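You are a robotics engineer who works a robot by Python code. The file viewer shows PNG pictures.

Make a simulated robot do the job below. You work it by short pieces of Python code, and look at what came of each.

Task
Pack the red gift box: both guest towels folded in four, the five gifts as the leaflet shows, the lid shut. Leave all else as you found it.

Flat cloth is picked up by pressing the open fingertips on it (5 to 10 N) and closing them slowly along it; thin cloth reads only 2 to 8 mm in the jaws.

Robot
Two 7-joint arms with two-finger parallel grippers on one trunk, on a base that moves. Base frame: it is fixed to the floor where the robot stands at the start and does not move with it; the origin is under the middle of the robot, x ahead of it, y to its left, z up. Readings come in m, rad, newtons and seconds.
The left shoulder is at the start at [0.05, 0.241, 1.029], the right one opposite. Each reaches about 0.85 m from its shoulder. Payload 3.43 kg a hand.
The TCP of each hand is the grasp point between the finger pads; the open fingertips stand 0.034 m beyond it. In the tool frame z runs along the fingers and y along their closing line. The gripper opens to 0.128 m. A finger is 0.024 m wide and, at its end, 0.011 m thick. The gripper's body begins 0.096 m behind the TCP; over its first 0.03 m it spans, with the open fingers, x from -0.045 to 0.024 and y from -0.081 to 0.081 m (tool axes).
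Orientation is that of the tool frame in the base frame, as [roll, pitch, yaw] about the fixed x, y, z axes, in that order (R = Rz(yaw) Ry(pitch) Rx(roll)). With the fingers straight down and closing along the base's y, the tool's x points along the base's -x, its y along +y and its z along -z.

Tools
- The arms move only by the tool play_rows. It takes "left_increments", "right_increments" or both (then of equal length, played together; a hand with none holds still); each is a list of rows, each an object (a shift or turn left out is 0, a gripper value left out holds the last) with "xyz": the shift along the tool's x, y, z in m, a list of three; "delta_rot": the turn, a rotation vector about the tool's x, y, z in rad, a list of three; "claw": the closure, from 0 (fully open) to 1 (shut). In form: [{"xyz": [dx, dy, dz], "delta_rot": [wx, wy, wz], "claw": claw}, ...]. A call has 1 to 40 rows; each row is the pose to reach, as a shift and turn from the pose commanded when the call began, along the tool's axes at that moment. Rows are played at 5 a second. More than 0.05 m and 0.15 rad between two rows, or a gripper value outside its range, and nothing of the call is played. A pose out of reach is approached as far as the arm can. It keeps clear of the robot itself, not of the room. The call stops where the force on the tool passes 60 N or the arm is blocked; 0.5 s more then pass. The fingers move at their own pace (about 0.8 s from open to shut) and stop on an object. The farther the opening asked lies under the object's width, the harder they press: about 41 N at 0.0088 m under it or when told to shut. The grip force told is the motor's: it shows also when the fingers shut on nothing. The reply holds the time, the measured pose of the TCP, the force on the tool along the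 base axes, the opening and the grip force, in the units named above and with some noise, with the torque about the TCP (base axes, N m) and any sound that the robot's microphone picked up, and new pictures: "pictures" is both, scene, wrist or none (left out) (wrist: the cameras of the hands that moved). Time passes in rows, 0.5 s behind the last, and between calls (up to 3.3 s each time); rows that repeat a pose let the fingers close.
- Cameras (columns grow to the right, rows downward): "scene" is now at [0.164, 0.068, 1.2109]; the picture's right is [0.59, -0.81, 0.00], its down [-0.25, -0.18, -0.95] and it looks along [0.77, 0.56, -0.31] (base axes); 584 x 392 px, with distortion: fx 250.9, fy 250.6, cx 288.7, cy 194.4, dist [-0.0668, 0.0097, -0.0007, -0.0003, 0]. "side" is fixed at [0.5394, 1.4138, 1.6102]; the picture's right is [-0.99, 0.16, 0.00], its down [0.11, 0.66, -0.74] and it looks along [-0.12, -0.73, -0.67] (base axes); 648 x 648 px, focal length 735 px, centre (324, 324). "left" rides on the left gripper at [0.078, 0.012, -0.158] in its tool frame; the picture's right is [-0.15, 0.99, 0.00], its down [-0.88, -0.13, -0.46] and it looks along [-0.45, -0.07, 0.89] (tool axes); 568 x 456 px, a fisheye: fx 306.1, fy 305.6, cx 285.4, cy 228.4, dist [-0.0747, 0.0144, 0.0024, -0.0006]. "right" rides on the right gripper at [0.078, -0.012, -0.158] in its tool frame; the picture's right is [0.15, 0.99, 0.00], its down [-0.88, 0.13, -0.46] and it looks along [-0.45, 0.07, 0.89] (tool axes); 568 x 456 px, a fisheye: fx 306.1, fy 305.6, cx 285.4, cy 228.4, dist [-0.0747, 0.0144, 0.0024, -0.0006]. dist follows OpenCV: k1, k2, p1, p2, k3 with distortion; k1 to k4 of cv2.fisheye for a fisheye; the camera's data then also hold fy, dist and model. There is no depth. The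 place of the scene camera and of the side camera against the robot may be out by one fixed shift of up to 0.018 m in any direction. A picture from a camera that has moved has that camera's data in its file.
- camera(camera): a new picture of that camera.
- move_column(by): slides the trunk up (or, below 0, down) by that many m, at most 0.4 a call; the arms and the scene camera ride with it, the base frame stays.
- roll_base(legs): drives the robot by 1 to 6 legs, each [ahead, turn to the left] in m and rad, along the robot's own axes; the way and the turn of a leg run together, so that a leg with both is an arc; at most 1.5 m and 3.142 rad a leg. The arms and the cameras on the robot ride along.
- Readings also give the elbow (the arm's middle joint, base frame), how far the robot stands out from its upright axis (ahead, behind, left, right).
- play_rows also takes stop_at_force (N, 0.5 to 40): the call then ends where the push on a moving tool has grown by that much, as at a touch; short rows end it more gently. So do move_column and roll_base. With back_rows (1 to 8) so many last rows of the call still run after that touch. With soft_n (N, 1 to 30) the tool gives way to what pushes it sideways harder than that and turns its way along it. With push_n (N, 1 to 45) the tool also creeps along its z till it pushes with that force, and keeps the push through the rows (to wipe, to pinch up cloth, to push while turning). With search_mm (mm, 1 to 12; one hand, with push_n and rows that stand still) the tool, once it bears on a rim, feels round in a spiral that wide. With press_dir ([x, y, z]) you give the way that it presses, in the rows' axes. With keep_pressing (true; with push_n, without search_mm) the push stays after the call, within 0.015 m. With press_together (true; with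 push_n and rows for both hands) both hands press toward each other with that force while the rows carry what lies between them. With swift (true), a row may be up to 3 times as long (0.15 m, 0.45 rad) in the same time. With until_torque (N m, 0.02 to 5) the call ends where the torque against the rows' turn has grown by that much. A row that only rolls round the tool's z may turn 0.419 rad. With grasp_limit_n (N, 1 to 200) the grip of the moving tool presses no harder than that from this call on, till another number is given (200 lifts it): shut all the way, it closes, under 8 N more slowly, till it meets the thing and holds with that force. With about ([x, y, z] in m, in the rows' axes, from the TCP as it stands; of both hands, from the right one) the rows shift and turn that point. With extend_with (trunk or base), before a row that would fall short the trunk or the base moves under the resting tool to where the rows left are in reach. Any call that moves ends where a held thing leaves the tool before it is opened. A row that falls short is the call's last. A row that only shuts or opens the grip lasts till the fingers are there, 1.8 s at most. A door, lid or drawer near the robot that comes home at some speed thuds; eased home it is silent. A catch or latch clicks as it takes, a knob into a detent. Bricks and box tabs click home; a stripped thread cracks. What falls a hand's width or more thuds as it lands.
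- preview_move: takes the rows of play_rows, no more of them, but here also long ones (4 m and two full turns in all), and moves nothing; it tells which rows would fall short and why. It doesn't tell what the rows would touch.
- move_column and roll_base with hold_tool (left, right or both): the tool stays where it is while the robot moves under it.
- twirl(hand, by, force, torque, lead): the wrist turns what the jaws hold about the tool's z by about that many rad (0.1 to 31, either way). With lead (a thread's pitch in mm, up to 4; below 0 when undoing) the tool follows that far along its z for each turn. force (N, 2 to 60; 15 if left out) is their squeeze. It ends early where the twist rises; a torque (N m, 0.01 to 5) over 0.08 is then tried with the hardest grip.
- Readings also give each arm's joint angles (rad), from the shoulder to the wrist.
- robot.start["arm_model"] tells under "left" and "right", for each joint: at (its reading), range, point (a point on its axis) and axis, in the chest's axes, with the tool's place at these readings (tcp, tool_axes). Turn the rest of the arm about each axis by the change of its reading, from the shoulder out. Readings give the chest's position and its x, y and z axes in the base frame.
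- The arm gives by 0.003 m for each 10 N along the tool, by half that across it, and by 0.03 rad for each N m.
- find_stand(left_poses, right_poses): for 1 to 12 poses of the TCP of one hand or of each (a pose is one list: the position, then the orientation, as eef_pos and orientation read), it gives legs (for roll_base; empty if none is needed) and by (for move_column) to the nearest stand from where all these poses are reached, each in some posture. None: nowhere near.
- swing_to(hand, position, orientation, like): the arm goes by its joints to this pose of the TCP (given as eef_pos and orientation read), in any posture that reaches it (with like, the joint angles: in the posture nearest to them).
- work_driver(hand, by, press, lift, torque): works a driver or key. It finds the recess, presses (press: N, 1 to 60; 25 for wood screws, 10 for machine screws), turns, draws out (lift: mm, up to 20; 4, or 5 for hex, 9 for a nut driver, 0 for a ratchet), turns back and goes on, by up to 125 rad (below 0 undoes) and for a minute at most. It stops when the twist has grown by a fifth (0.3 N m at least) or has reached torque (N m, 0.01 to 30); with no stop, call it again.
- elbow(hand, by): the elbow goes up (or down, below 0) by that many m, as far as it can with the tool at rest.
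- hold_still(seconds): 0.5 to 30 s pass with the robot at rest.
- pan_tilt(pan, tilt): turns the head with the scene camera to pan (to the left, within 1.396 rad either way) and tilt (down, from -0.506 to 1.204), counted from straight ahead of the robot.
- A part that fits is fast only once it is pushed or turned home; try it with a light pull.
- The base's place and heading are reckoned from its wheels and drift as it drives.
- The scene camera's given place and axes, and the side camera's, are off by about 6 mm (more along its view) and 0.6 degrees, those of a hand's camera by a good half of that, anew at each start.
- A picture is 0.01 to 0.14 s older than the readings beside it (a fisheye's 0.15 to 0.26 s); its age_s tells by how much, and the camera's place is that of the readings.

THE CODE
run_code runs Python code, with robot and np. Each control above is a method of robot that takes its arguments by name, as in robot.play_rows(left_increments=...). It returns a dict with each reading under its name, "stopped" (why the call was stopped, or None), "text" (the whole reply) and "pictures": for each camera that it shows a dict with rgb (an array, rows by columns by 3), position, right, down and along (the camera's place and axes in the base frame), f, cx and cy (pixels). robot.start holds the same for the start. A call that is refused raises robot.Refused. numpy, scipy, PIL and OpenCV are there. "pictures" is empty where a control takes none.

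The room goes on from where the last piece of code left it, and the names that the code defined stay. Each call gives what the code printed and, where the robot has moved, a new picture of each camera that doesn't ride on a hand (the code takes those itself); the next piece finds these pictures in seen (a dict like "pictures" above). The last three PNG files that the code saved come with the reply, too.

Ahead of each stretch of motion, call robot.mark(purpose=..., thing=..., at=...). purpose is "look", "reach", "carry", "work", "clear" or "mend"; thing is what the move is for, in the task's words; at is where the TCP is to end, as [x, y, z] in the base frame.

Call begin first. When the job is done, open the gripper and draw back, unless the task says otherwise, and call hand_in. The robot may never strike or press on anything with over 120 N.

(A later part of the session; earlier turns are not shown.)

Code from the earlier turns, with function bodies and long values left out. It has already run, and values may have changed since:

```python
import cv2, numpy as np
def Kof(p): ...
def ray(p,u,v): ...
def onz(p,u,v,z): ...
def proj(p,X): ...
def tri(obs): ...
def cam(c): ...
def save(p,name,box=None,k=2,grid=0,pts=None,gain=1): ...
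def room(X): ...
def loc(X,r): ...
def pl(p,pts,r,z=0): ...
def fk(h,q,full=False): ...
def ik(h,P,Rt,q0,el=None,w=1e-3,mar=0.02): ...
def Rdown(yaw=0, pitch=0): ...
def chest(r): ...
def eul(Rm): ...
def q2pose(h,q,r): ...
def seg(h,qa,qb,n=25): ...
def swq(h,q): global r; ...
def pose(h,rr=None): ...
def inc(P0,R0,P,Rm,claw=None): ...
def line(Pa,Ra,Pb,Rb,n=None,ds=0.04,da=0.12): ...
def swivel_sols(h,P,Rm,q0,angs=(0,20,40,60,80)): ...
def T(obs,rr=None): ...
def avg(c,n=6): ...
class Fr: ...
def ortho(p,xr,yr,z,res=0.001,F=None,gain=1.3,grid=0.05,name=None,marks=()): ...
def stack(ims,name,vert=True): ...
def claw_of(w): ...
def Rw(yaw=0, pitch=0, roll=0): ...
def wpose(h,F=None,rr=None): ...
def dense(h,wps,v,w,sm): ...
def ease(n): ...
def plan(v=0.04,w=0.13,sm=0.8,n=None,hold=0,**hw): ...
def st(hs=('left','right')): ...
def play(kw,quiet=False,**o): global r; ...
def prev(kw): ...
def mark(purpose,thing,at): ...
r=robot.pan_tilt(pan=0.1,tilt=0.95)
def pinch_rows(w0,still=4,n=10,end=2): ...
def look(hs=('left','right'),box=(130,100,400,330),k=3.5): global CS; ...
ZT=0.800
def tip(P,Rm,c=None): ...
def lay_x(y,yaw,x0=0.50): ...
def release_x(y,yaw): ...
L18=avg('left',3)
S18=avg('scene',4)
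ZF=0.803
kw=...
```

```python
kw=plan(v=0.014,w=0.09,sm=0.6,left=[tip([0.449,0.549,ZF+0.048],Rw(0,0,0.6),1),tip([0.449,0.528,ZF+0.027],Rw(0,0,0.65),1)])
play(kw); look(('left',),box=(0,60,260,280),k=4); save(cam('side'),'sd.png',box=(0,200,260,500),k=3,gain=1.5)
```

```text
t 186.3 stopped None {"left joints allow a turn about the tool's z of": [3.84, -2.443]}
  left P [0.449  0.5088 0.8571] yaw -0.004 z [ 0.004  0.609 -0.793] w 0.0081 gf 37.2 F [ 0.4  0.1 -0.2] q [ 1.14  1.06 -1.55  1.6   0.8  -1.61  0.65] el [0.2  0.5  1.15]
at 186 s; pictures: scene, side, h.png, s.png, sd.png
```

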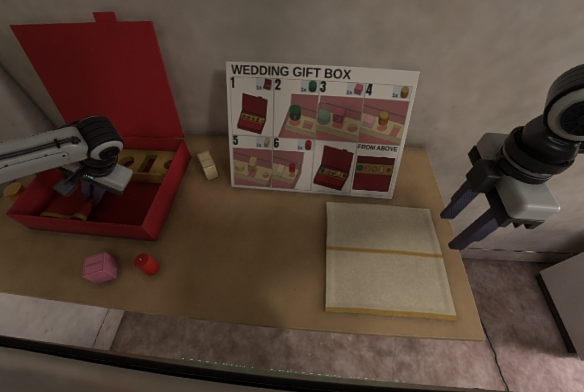

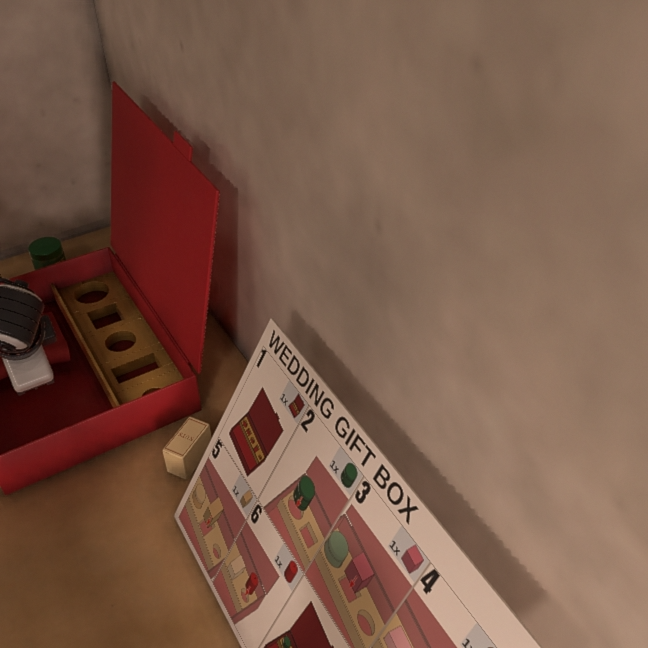

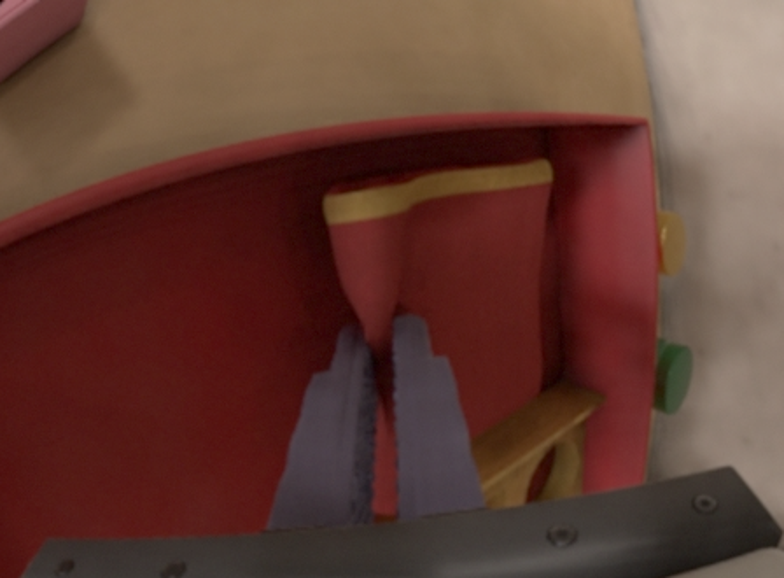

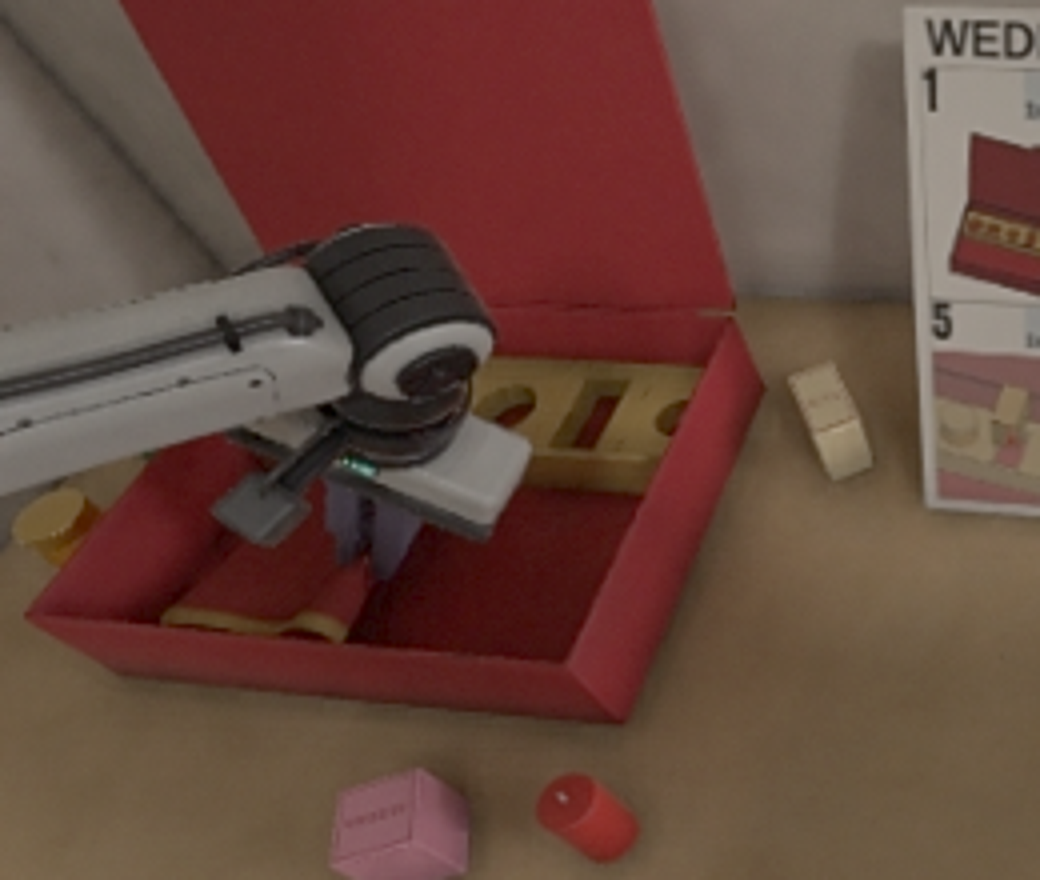

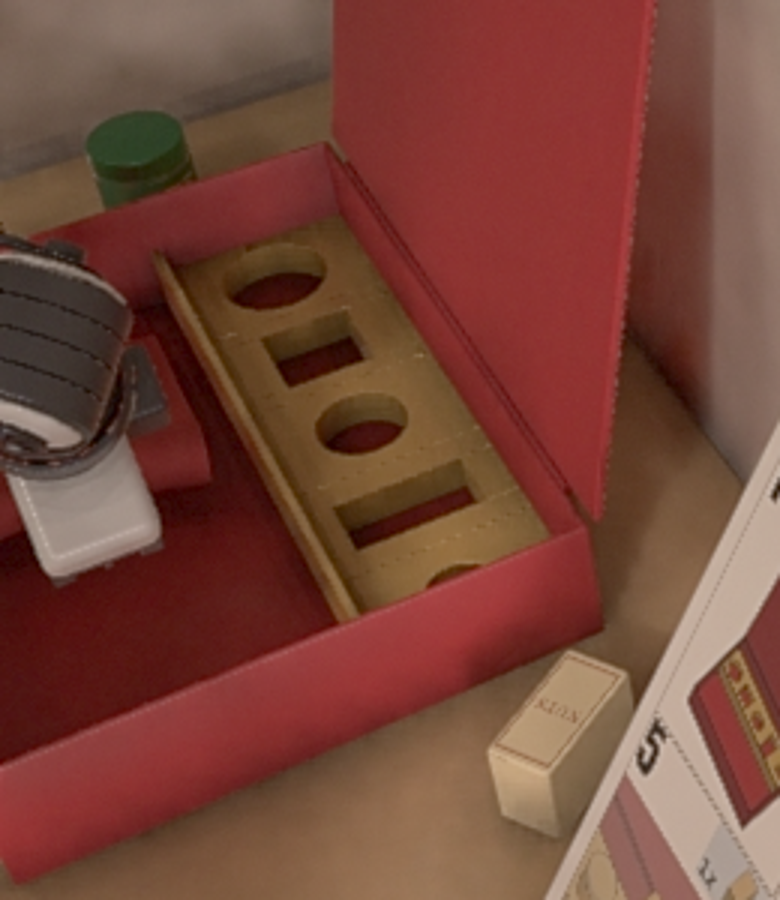

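```python
mark("clear","the red guest towel in the gift box",[0.44,0.46,0.98])
play(plan(n=2,left=[tip([0.449,0.527,ZF+0.027],Rw(0,0,0.65),claw_of(0.03))]),quiet=True)
kw=plan(v=0.03,left=[tip([0.449,0.495,ZF+0.062],Rw(0,0,0.6)),tip([0.44,0.46,ZF+0.14],Rw(0,0,0.15),claw_of(0.05))])
play(kw); look(('left',),box=(0,60,260,280),k=4); save(cam('side'),'sd.png',box=(0,200,260,500),k=3,gain=1.5)
L20=avg('left',3);r20=r
```

```text
t 188.8 stopped None {"left joints allow a turn about the tool's z of": [3.316, -2.618]}
  left P [0.4397 0.4543 0.977 ] yaw -0.004 z [ 0.008  0.148 -0.989] w 0.0502 gf 0.0 F [ 0.1 -0.4 -1.4] q [ 1.29  1.26 -1.26  1.72  1.35 -1.69  0.43] el [0.16 0.53 1.19]
at 189 s; pictures: scene, side, h.png, s.png, sd.png
```

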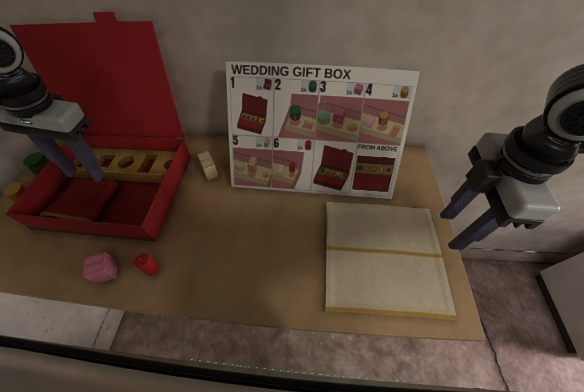

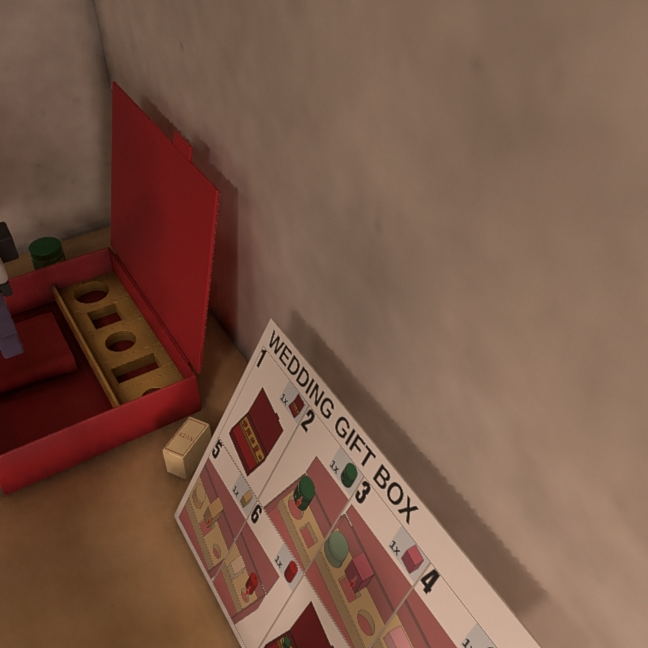

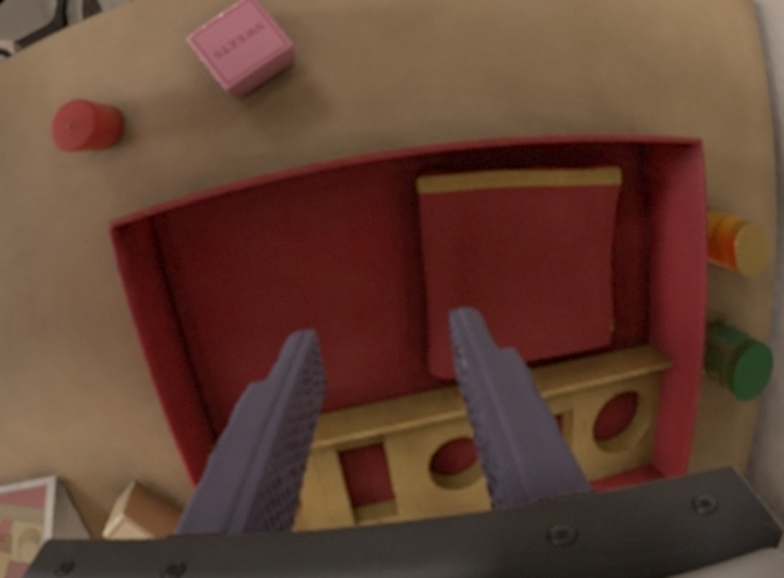

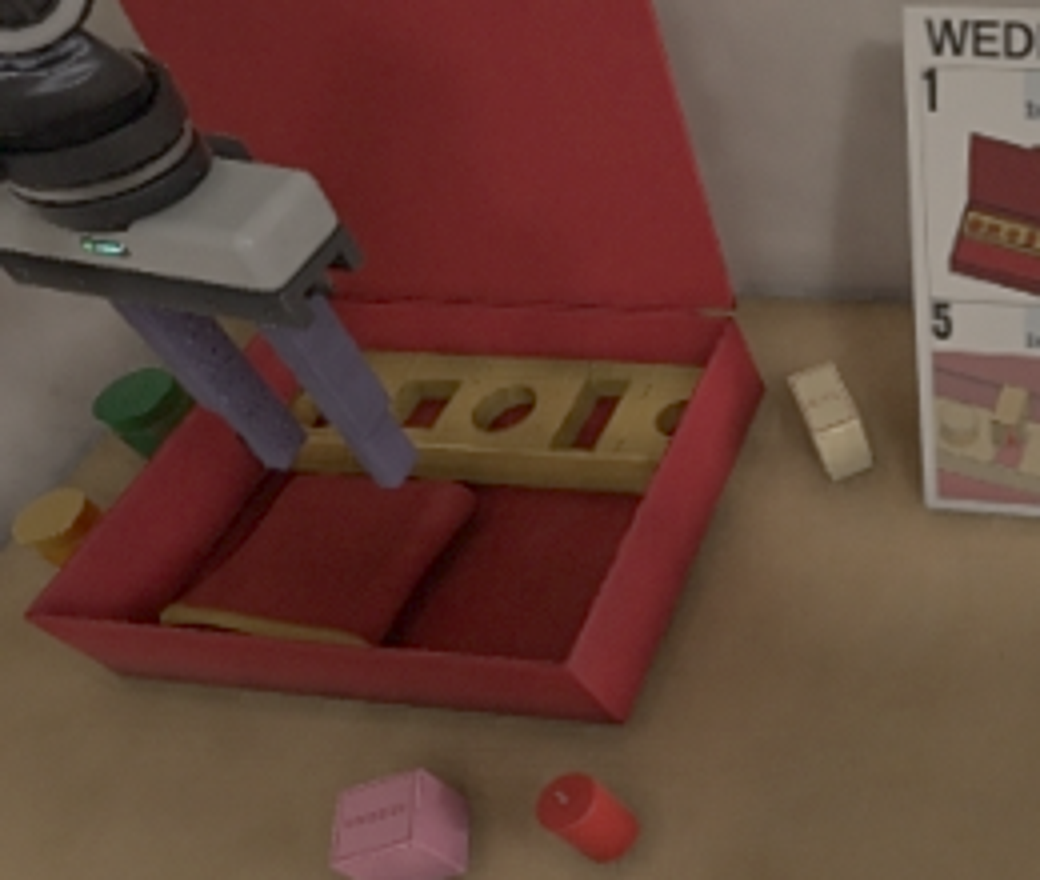

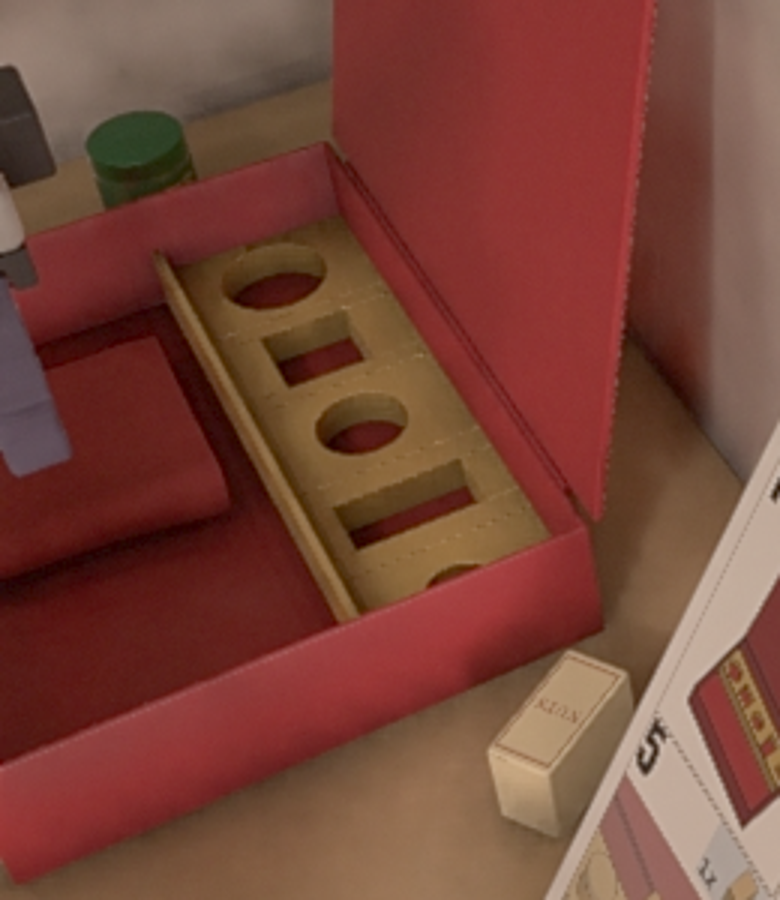

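```python
CR=avg('right',3)
ortho(CR,(0.22,0.54),(-0.36,-0.04),0.803,res=0.0005,grid=0.02,marks=[wpose('right')[0]],name='o0.png')
kw=plan(v=0.045,sm=1.5,left=[([0.41,0.2,0.975],Rw(-0.7)),([0.387,-0.108,0.93],Rw(-np.pi/2)),([0.387,-0.108,0.857],Rw(-np.pi/2))],right=[([0.386,-0.278,0.857],Rw(np.pi/2))])
if 'every' in prev(kw):
    mark("reach","the cream guest towel, its middle line",[0.386,-0.108,0.84])
    play(kw)
    L21=avg('left',3);R21=avg('right',3)
    stack([ortho(p,(0.22,0.54),(-0.38,0.0),0.803,res=0.0005,grid=0.02,marks=[wpose(h)[0]]) for p,h in ((L21,'left'),(R21,'right'))],'o.png',vert=False)
```

```text
17 rows: every row is in reach
t 192.6 stopped None {"left joints allow a turn about the tool's z of": [2.793, -3.316], "right joints allow a turn about the tool's z of": [3.665, -2.443]}
  left P [ 0.3878 -0.1095  0.8546] yaw -1.565 z [-0.007  0.002 -1.   ] w 0.0502 gf 0.0 F [-0.2  0.5  0.7] q [ 1.23 -0.12 -1.59  1.34  1.24 -1.51 -0.1 ] el [0.34 0.18 1.12]
  right P [ 0.3873 -0.2775  0.8558] yaw 1.574 z [ 0.003 -0.001 -1.   ] w 0.0503 gf 0.1 F [-0.2 -0.5  0.1] q [ 1.09  1.08 -1.43  2.01  1.24 -1.41 -0.63] el [ 0.2  -0.51  1.14]
at 193 s; pictures: scene, side, o0.png, o.png
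```

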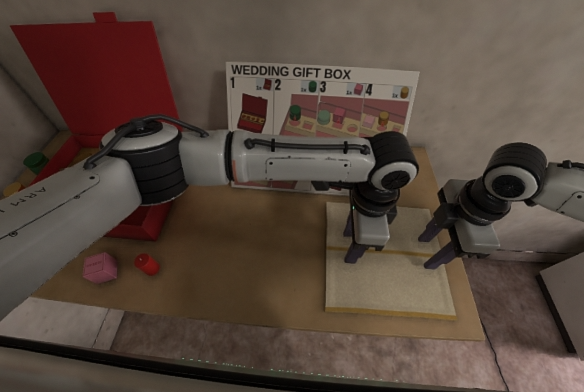

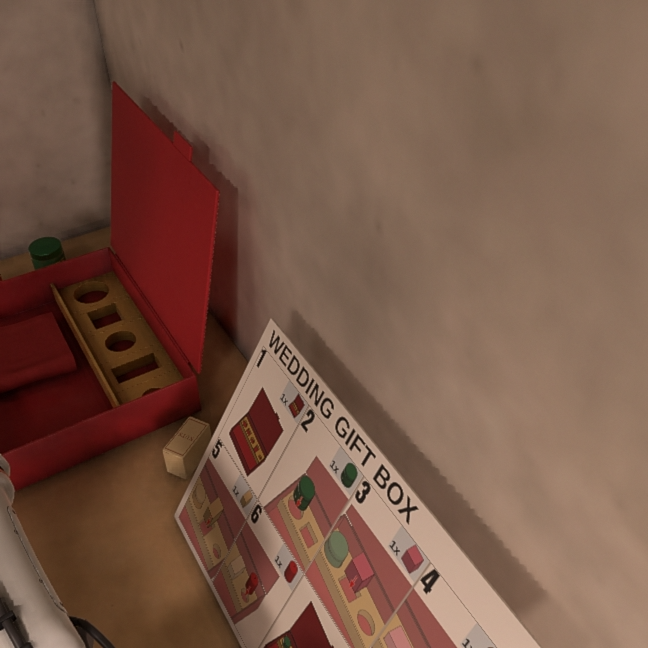

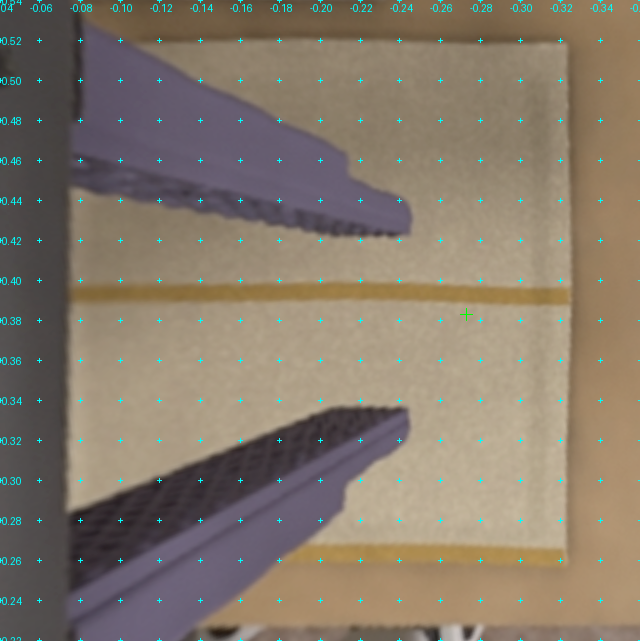

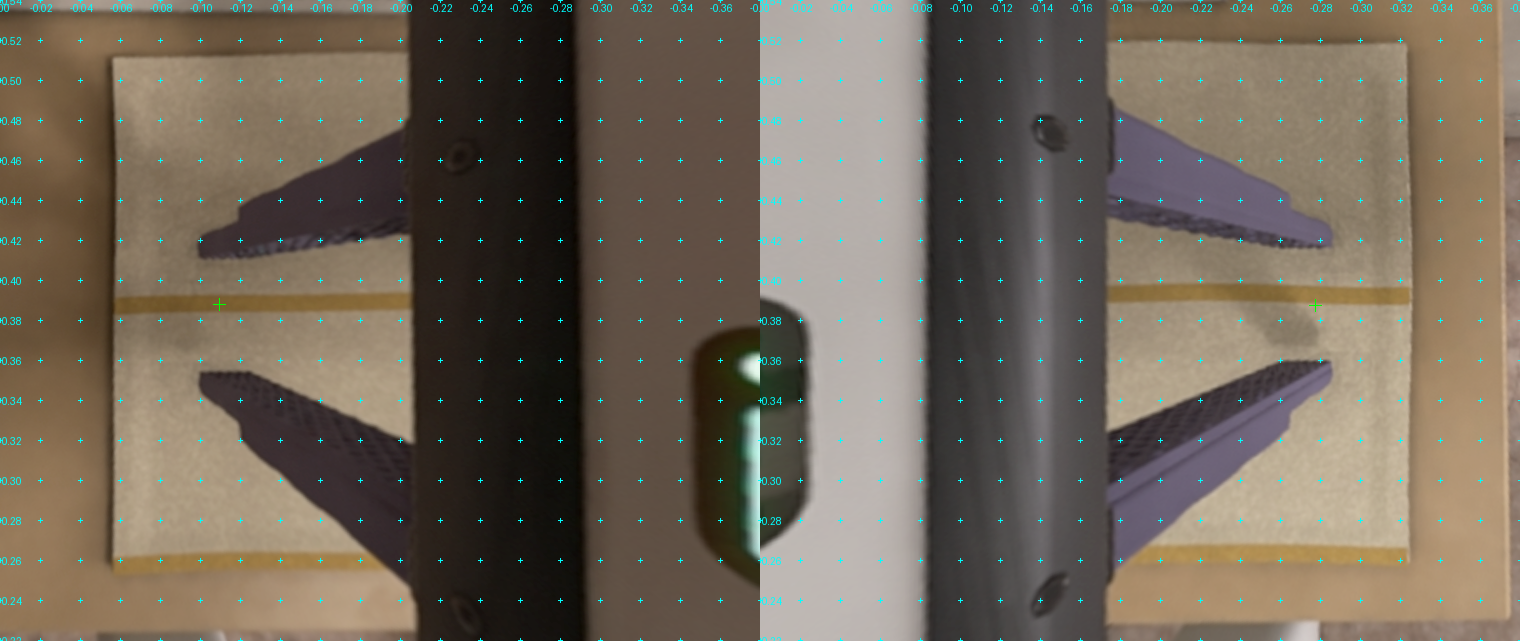

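```python
play(plan(n=2,left=[([0.389,-0.108,0.843],Rw(-np.pi/2))],right=[([0.3875,-0.276,0.843],Rw(np.pi/2))]),quiet=True)
mark("work","fold the cream guest towel in half: pinch its middle line",[0.389,-0.108,0.837])
play(dict(left_increments=pinch_rows(0.05,still=5,n=7,end=1),right_increments=pinch_rows(0.05,still=5,n=7,end=1)),push_n=7)
look(box=(280,150,520,350))
```

```text
t 201.5 stopped None {'left_mean force': [0.26, 0.28, 6.27], 'right_mean force': [0.62, -0.23, 6.34], "left joints allow a turn about the tool's z of": [2.793, -3.491], "right joints allow a turn about the tool's z of": [3.665, -2.443]}
  left P [ 0.3874 -0.1073  0.8379] yaw -1.579 z [-0.001 -0.008 -1.   ] w 0.0077 gf 4.4 F [ 0.  -1.3  6.8] q [ 1.19 -0.11 -1.61  1.32  1.21 -1.48 -0.13] el [0.34 0.19 1.11]
  right P [ 0.3882 -0.2758  0.8375] yaw 1.567 z [ 0.006 -0.    -1.   ] w 0.0041 gf 38.8 F [-1.4 -0.8  9.2] q [ 1.05  1.06 -1.44  1.98  1.2  -1.37 -0.62] el [ 0.2  -0.5   1.14]
at 201 s; pictures: scene, side, h.png, s.png
```

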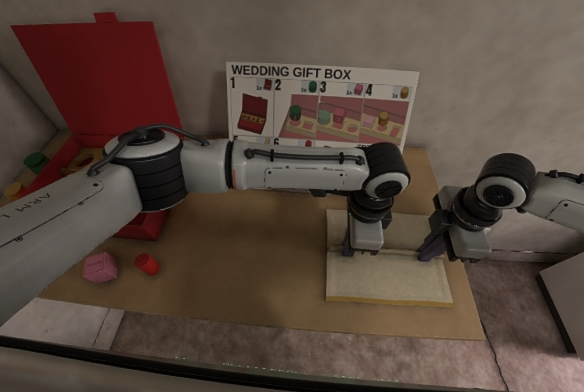

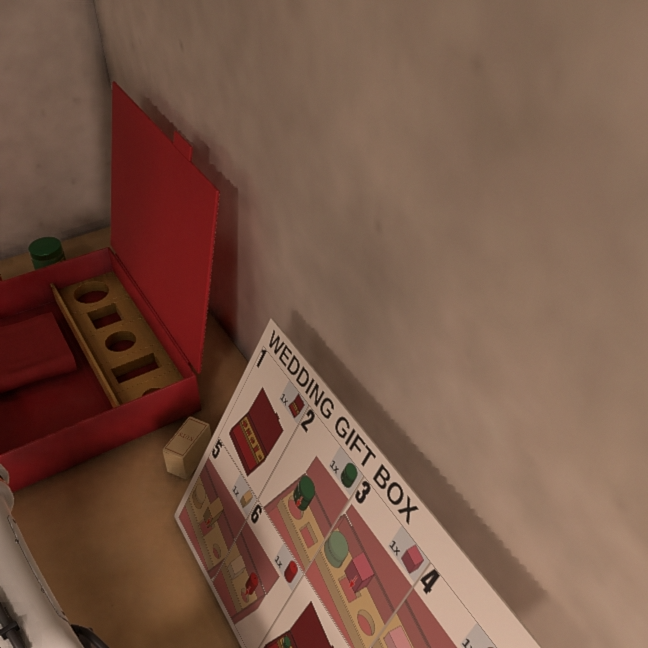

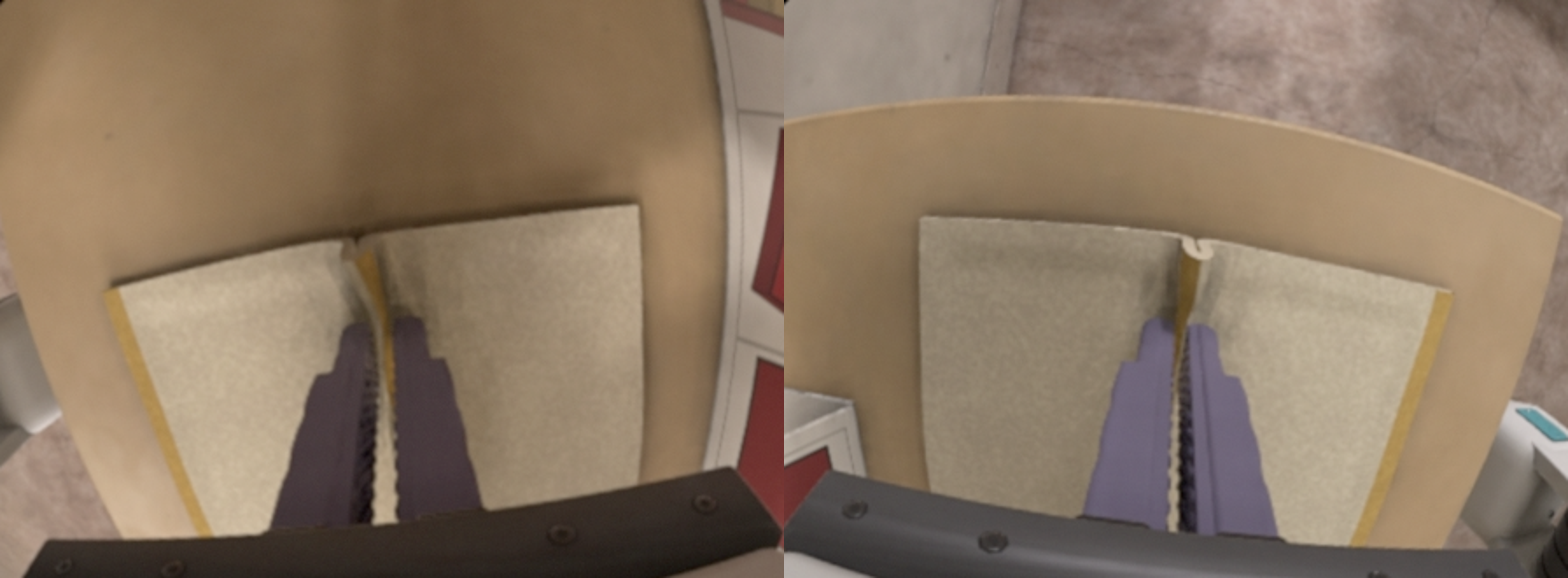

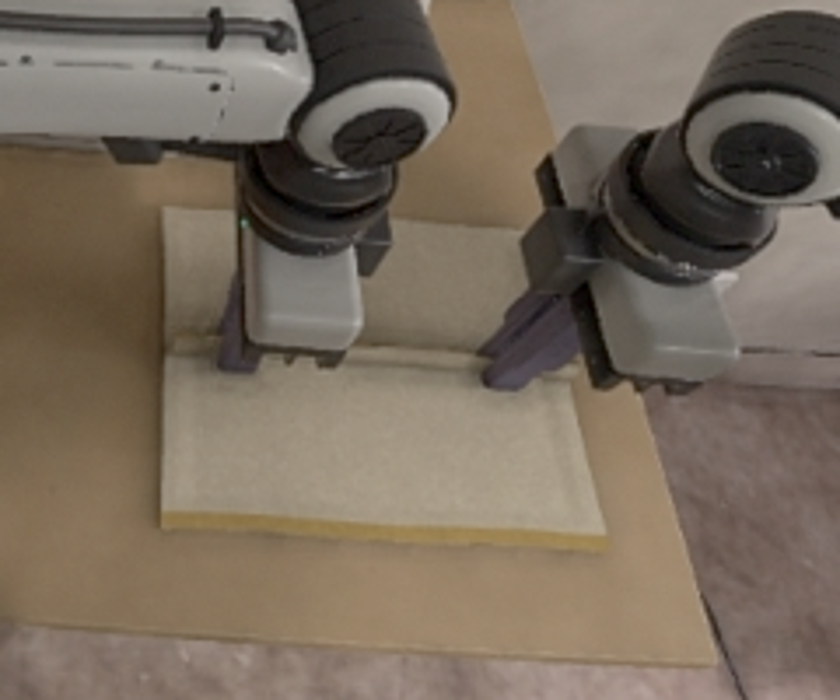

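```python
mark("work","fold the cream guest towel in half: lift it and lay it flat",[0.369,0.093,0.849])
yl,yr=-0.1073,-0.2758
kw=plan(v=0.025,sm=1.2,left=[([0.388,yl,0.93],Rw(-np.pi/2),1),([0.42,yl+0.06,0.972],None,1),([0.495,yl+0.2,0.965],None,1)],right=[([0.388,yr,0.93],Rw(np.pi/2),1),([0.42,yr+0.06,0.972],None,1),([0.495,yr+0.2,0.965],None,1)])
if 'every' in prev(kw):
    play(kw); look(box=(170,80,450,300))
```

```text
16 rows: every row is in reach
t 205.0 stopped None {"left joints allow a turn about the tool's z of": [2.443, -3.491], "right joints allow a turn about the tool's z of": [3.491, -2.443]}
  left P [0.4953 0.0913 0.9622] yaw -1.569 z [ 0.004  0.007 -1.   ] w 0.0039 gf 39.8 F [ 0.1  0.  -0.6] q [ 1.39  0.4  -1.39  1.52  1.39 -1.68 -0.48] el [0.33 0.34 1.17]
  right P [ 0.4942 -0.0763  0.9603] yaw 1.569 z [ 0.001 -0.001 -1.   ] w 0.0041 gf 39.1 F [ 0.3 -0.3  1.3] q [ 1.35  0.36 -1.35  1.5   1.36 -1.7  -0.46] el [ 0.34 -0.33  1.16]
at 206 s; pictures: scene, side, h.png, s.png
```

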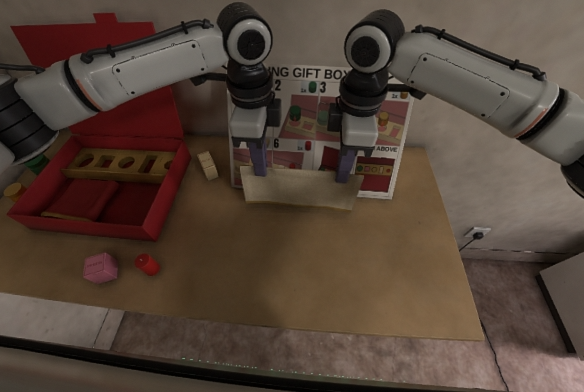

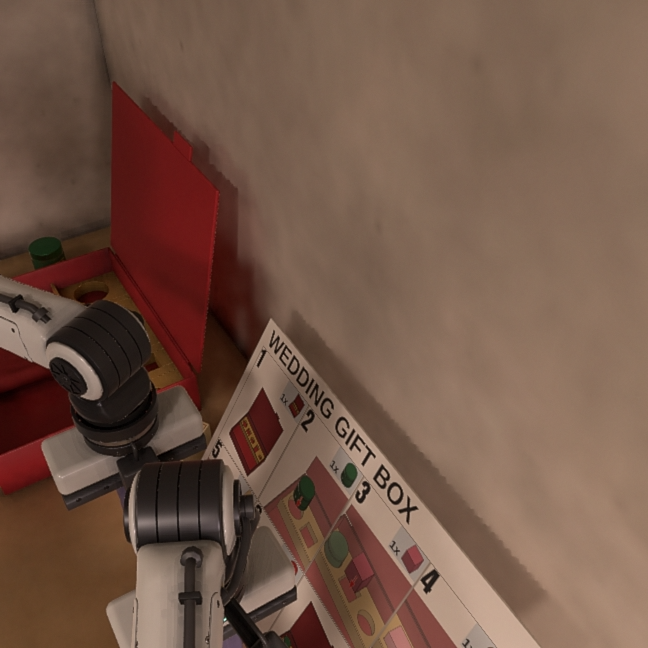

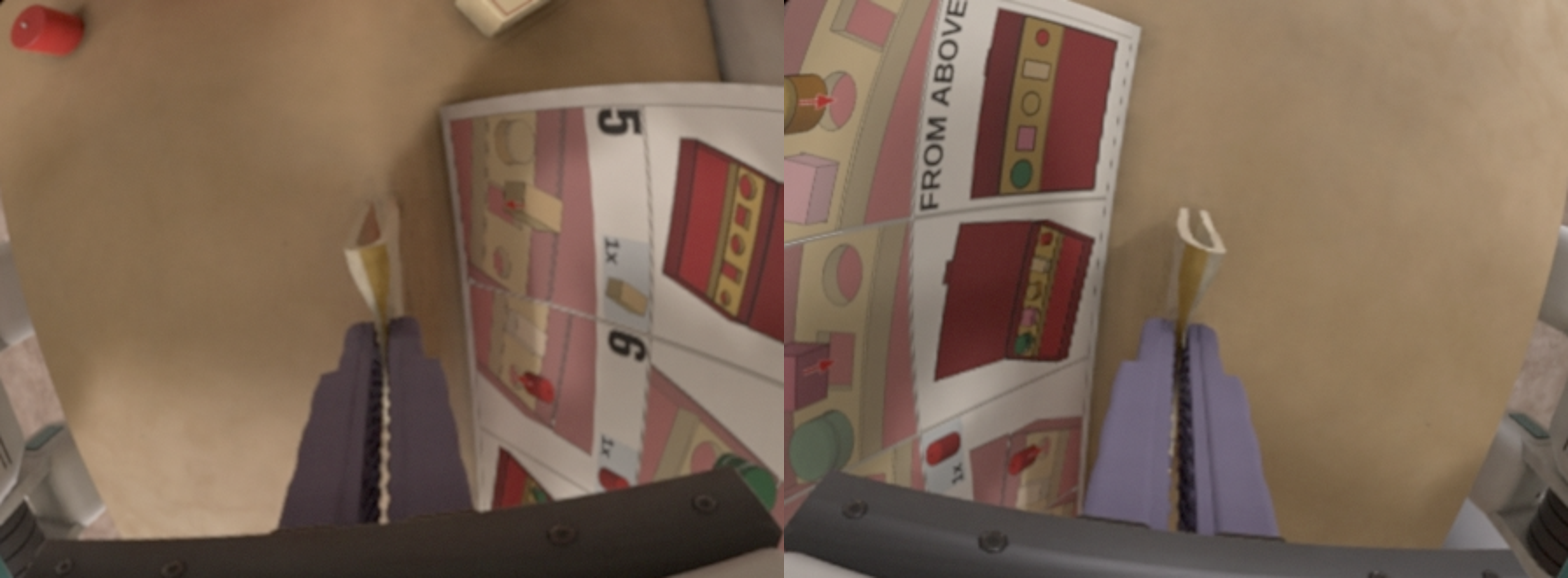

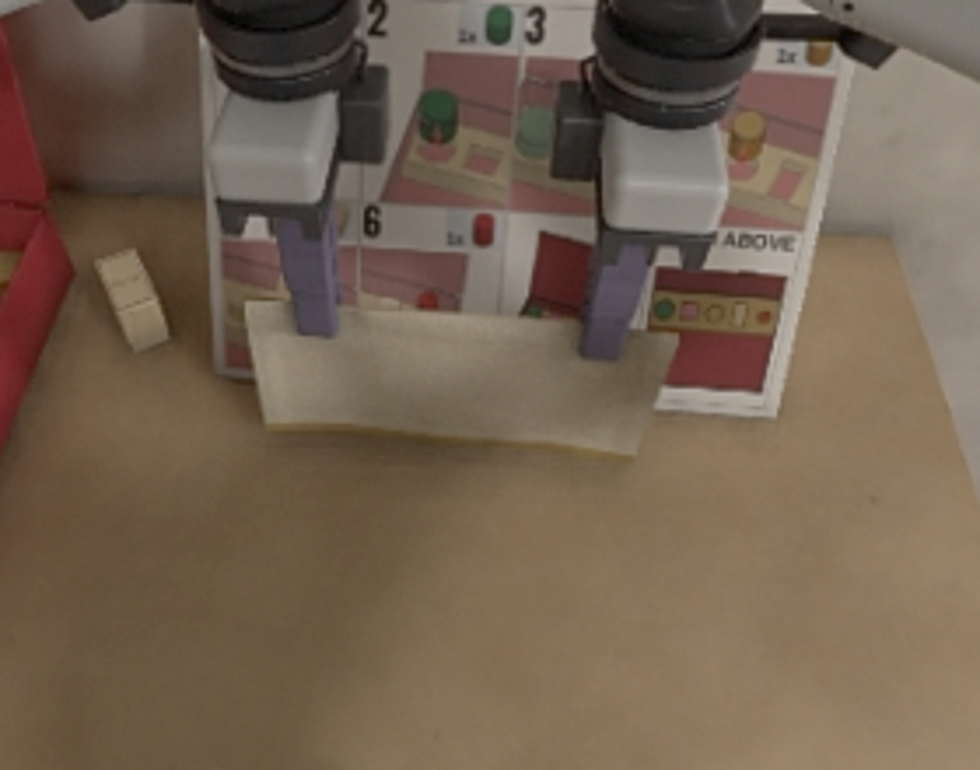

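```python
yl,yr=0.092,-0.0763
kw=plan(v=0.018,w=0.08,sm=0.6,left=lay_x(yl,-np.pi/2,0.497)[1:],right=lay_x(yr,np.pi/2,0.497)[1:])
if 'every' in prev(kw):
    play(kw)
    mark("clear","the cream guest towel, folded in half",[0.42,0.01,0.92])
    play(plan(n=2,left=[tip([0.38,yl,ZT+0.020],Rw(-np.pi/2,0.5),claw_of(0.024))],right=[tip([0.38,yr,ZT+0.020],Rw(np.pi/2,0.5),claw_of(0.024))]),quiet=True)
    kw=plan(v=0.035,sm=0.8,left=[tip([0.355,yl,ZT+0.055],Rw(-np.pi/2,0.45)),tip([0.37,yl,ZT+0.10],Rw(-np.pi/2,0.2)),([0.42,0.012,0.91],Rw(0),claw_of(0.06))],
        right=[tip([0.355,yr,ZT+0.055],Rw(np.pi/2,0.45)),tip([0.37,yr-0.07,ZT+0.11],Rw(np.pi/2,0.25)),([0.36,-0.30,0.98],Rw(0.3,0.15),claw_of(0.06))])
    if 'every' in prev(kw):
        play(kw); look(('left',),box=(170,80,450,300))
        stack([ortho(p,(0.30,0.56),(-0.17,0.19),0.806,res=0.0005,grid=0.02,marks=[wpose('left')[0]]) for p in (CL,CS)],'o.png',vert=False)
```

```text
12 rows: every row is in reach
t 208.7 stopped None {"left joints allow a turn about the tool's z of": [4.014, -3.84], "right joints allow a turn about the tool's z of": [3.84, -4.014]}
  left P [0.3654 0.0919 0.8498] yaw -1.569 z [ 0.476  0.005 -0.88 ] w 0.0039 gf 39.6 F [-0.2 -1.2  0.3] q [ 1.08  0.56 -1.75  2.25  0.48 -1.6   0.18] el [0.29 0.39 1.09]
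  right P [ 0.3639 -0.076   0.8508] yaw 1.572 z [ 0.472  0.004 -0.882] w 0.0041 gf 39.1 F [1.3 0.  0. ] q [ 1.07  0.51 -1.74  2.22  0.49 -1.62  0.2 ] el [ 0.3  -0.37  1.08]
18 rows: every row is in reach
t 213.7 stopped None {"left joints allow a turn about the tool's z of": [4.363, -1.745], "right joints allow a turn about the tool's z of": [2.269, -3.665]}
  left P [0.4197 0.0132 0.9112] yaw -0.002 z [-0.002 -0.001 -1.   ] w 0.06 gf 0.1 F [ 0.9  0.  -0.1] q [ 1.16  0.24 -1.31  1.66  1.18 -1.75  1.33] el [0.33 0.3  1.1 ]
  right P [ 0.3597 -0.2993  0.9787] yaw 0.303 z [ 0.15   0.002 -0.989] w 0.0602 gf 0.1 F [-0.  -0.1  0. ] q [ 1.17  1.32 -1.17  2.33  1.39 -1.57  0.68] el [ 0.14 -0.54  1.19]
at 214 s; pictures: scene, side, h.png, s.png, o.png
```

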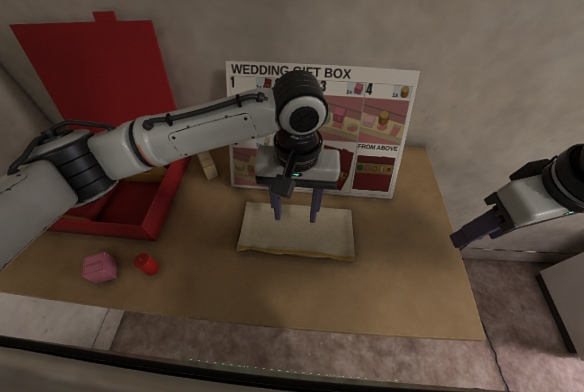

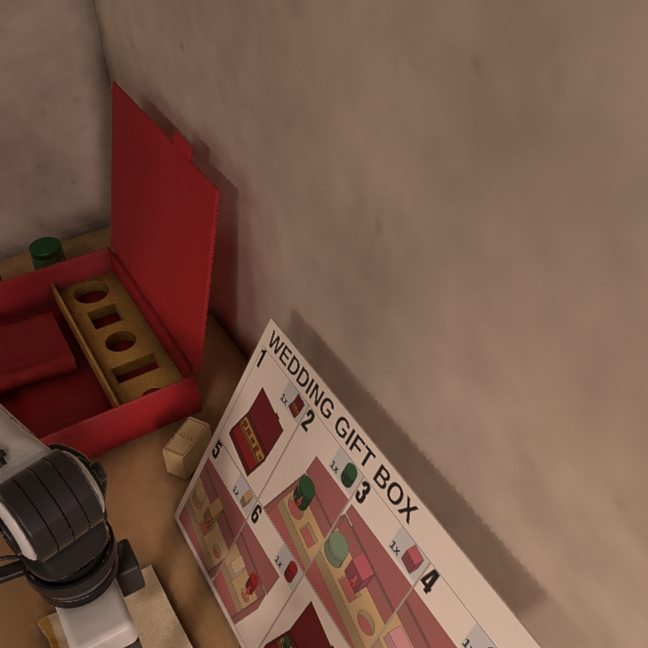

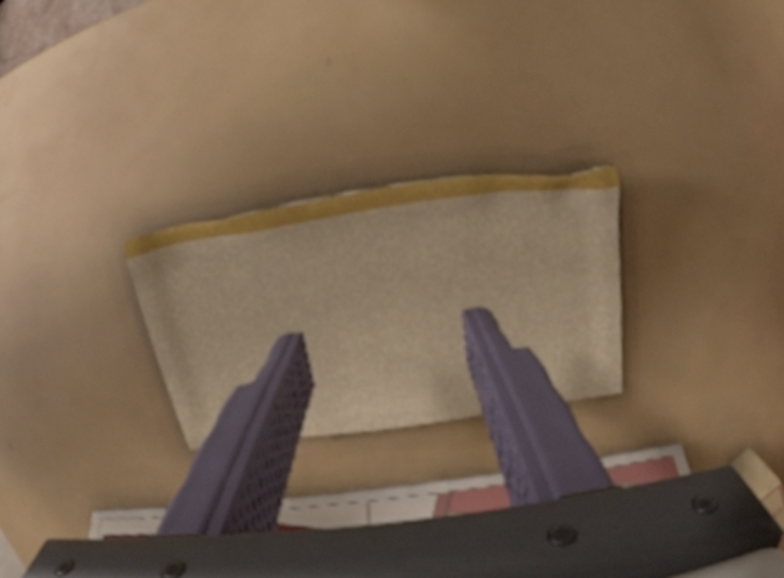

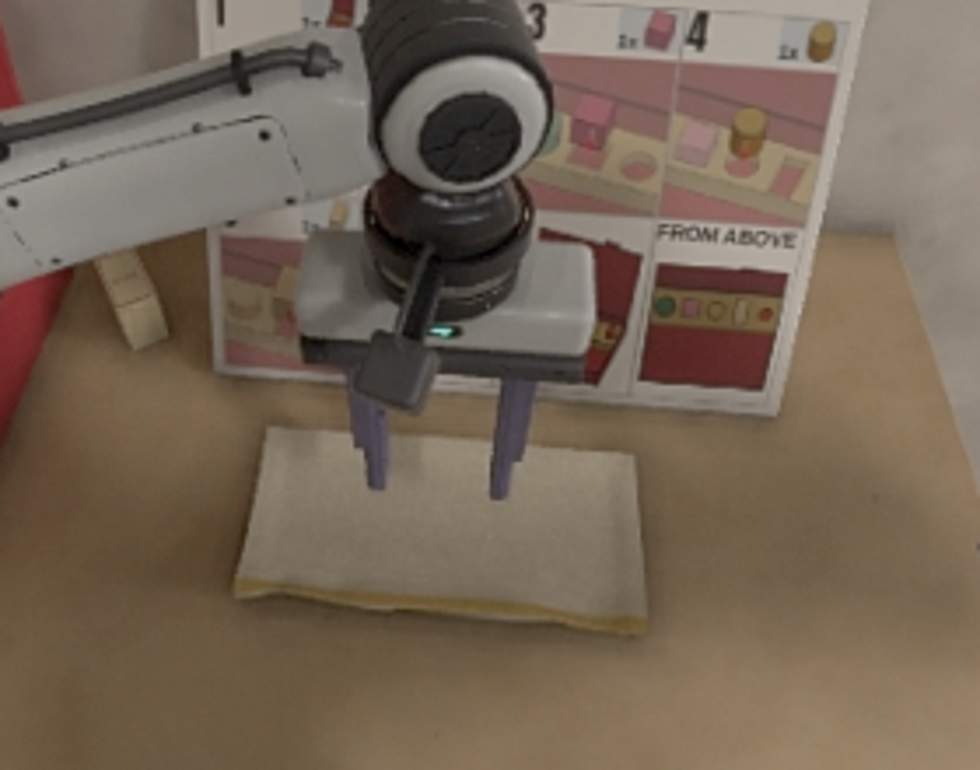

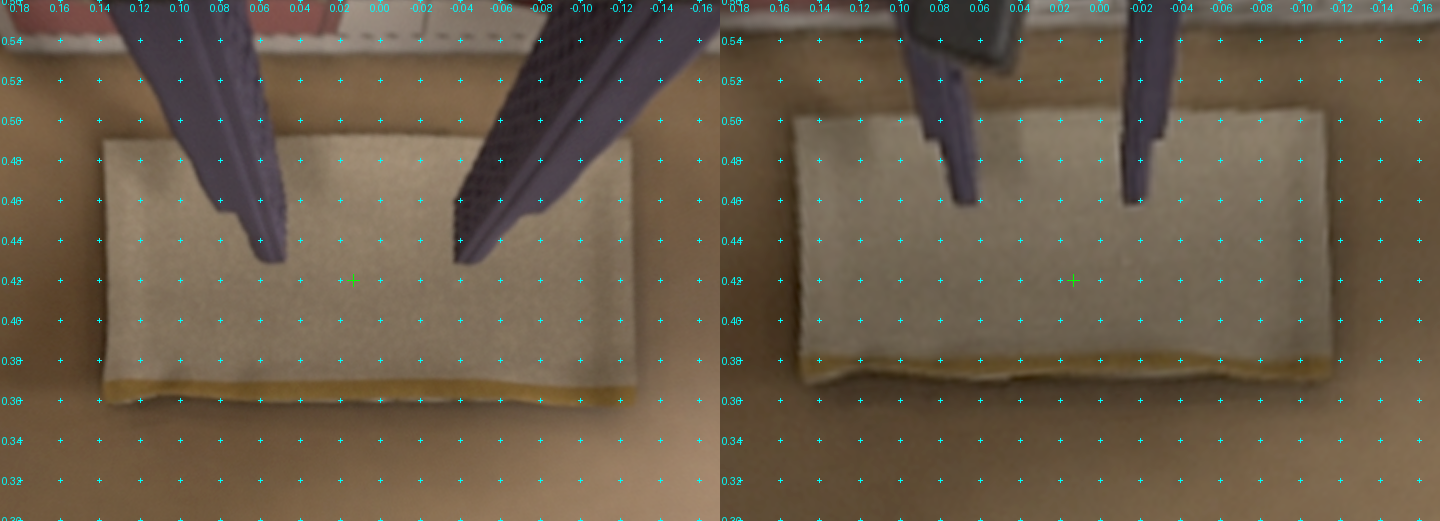

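```python
mark("reach","the cream guest towel, the middle of the doubled cloth",[0.427,0.0095,0.842])
play(plan(v=0.03,n=4,left=[([0.426,0.0100,0.849],Rw(0))]))
mark("work","fold the cream guest towel in four: pinch its middle",[0.427,0.0095,0.841])
play(dict(left_increments=pinch_rows(0.06,still=5,n=8,end=1)),push_n=8)
look(('left',),box=(170,80,450,300))
```

```text
t 214.9 stopped None {"left joints allow a turn about the tool's z of": [4.363, -2.094]}
  left P [0.4276 0.0082 0.8488] yaw -0.004 z [-0.001 -0.001 -1.   ] w 0.06 gf 0.0 F [-0.  -0.3 -0.4] q [ 1.07  0.22 -1.37  1.55  1.08 -1.63  1.26] el [0.33 0.29 1.08]
t 218.0 stopped None {'left_mean force': [0.49, -0.37, 6.35], 'right_mean force': [-0.1, 0.11, 0.0], "left joints allow a turn about the tool's z of": [4.363, -2.269]}
  left P [0.4286 0.0088 0.8414] yaw -0.005 z [ 0.004 -0.005 -1.   ] w 0.0084 gf 34.7 F [-0.3  1.2  8.7] q [ 1.06  0.22 -1.38  1.54  1.07 -1.61  1.25] el [0.32 0.29 1.07]
at 218 s; pictures: scene, side, h.png, s.png
```

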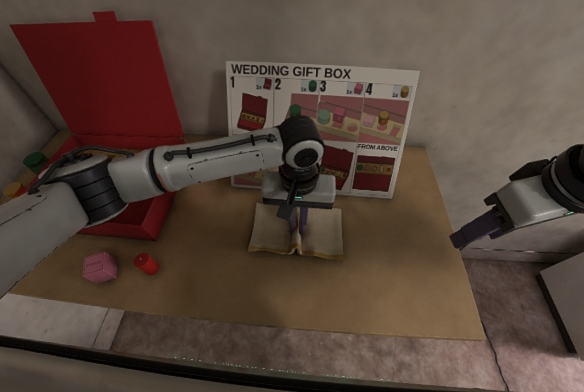

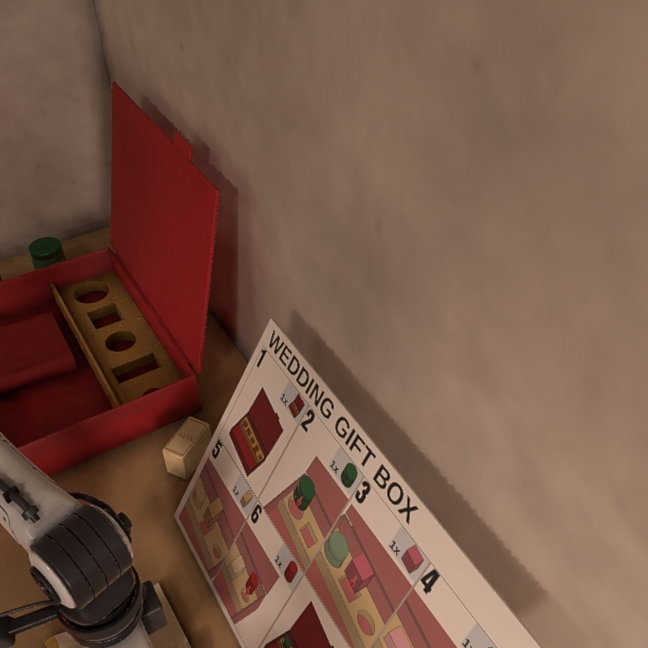

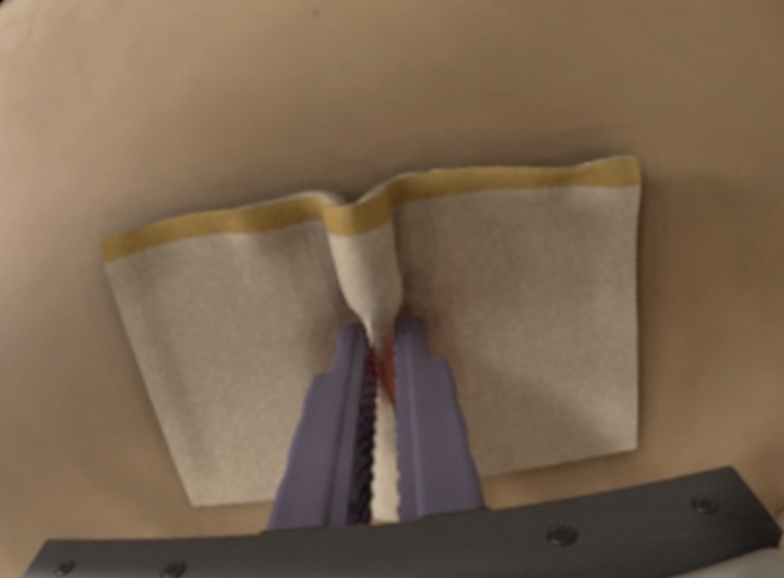

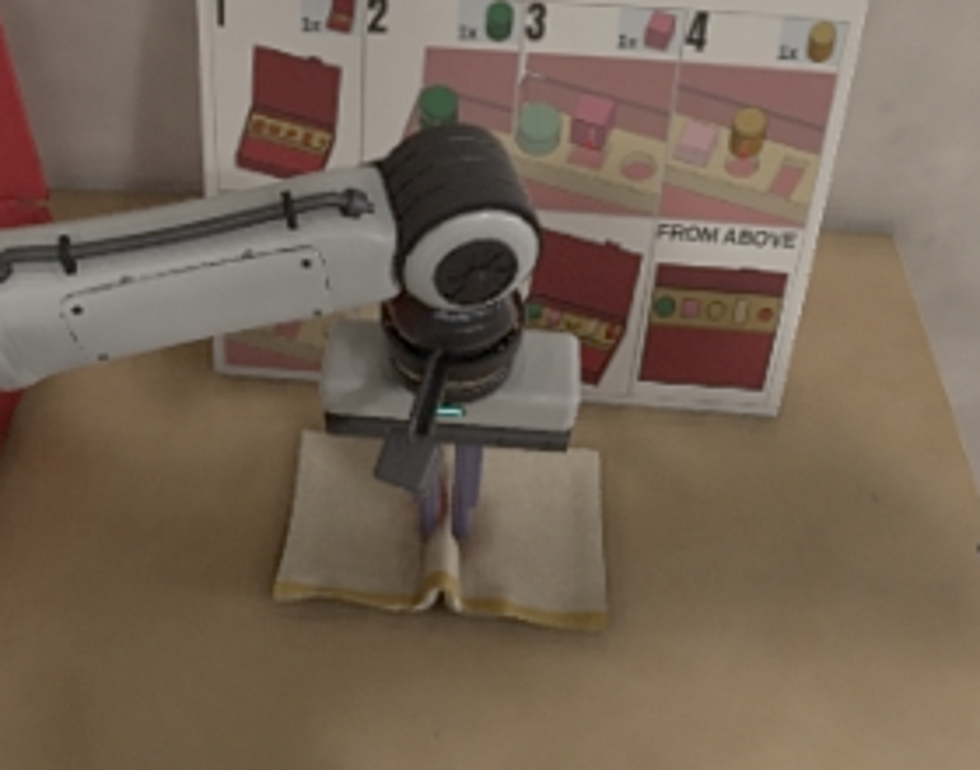

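```python
p=avg('left',4); save(p,'l.png',box=(220,140,360,280),k=7,gain=1.3)
p=avg('scene',4); save(p,'s.png',box=(260,190,340,260),k=10,gain=1.3)
save(cam('right'),'r.png',k=1.6,gain=1.3)
```

```text
at 218 s; pictures: l.png, s.png, r.png
```

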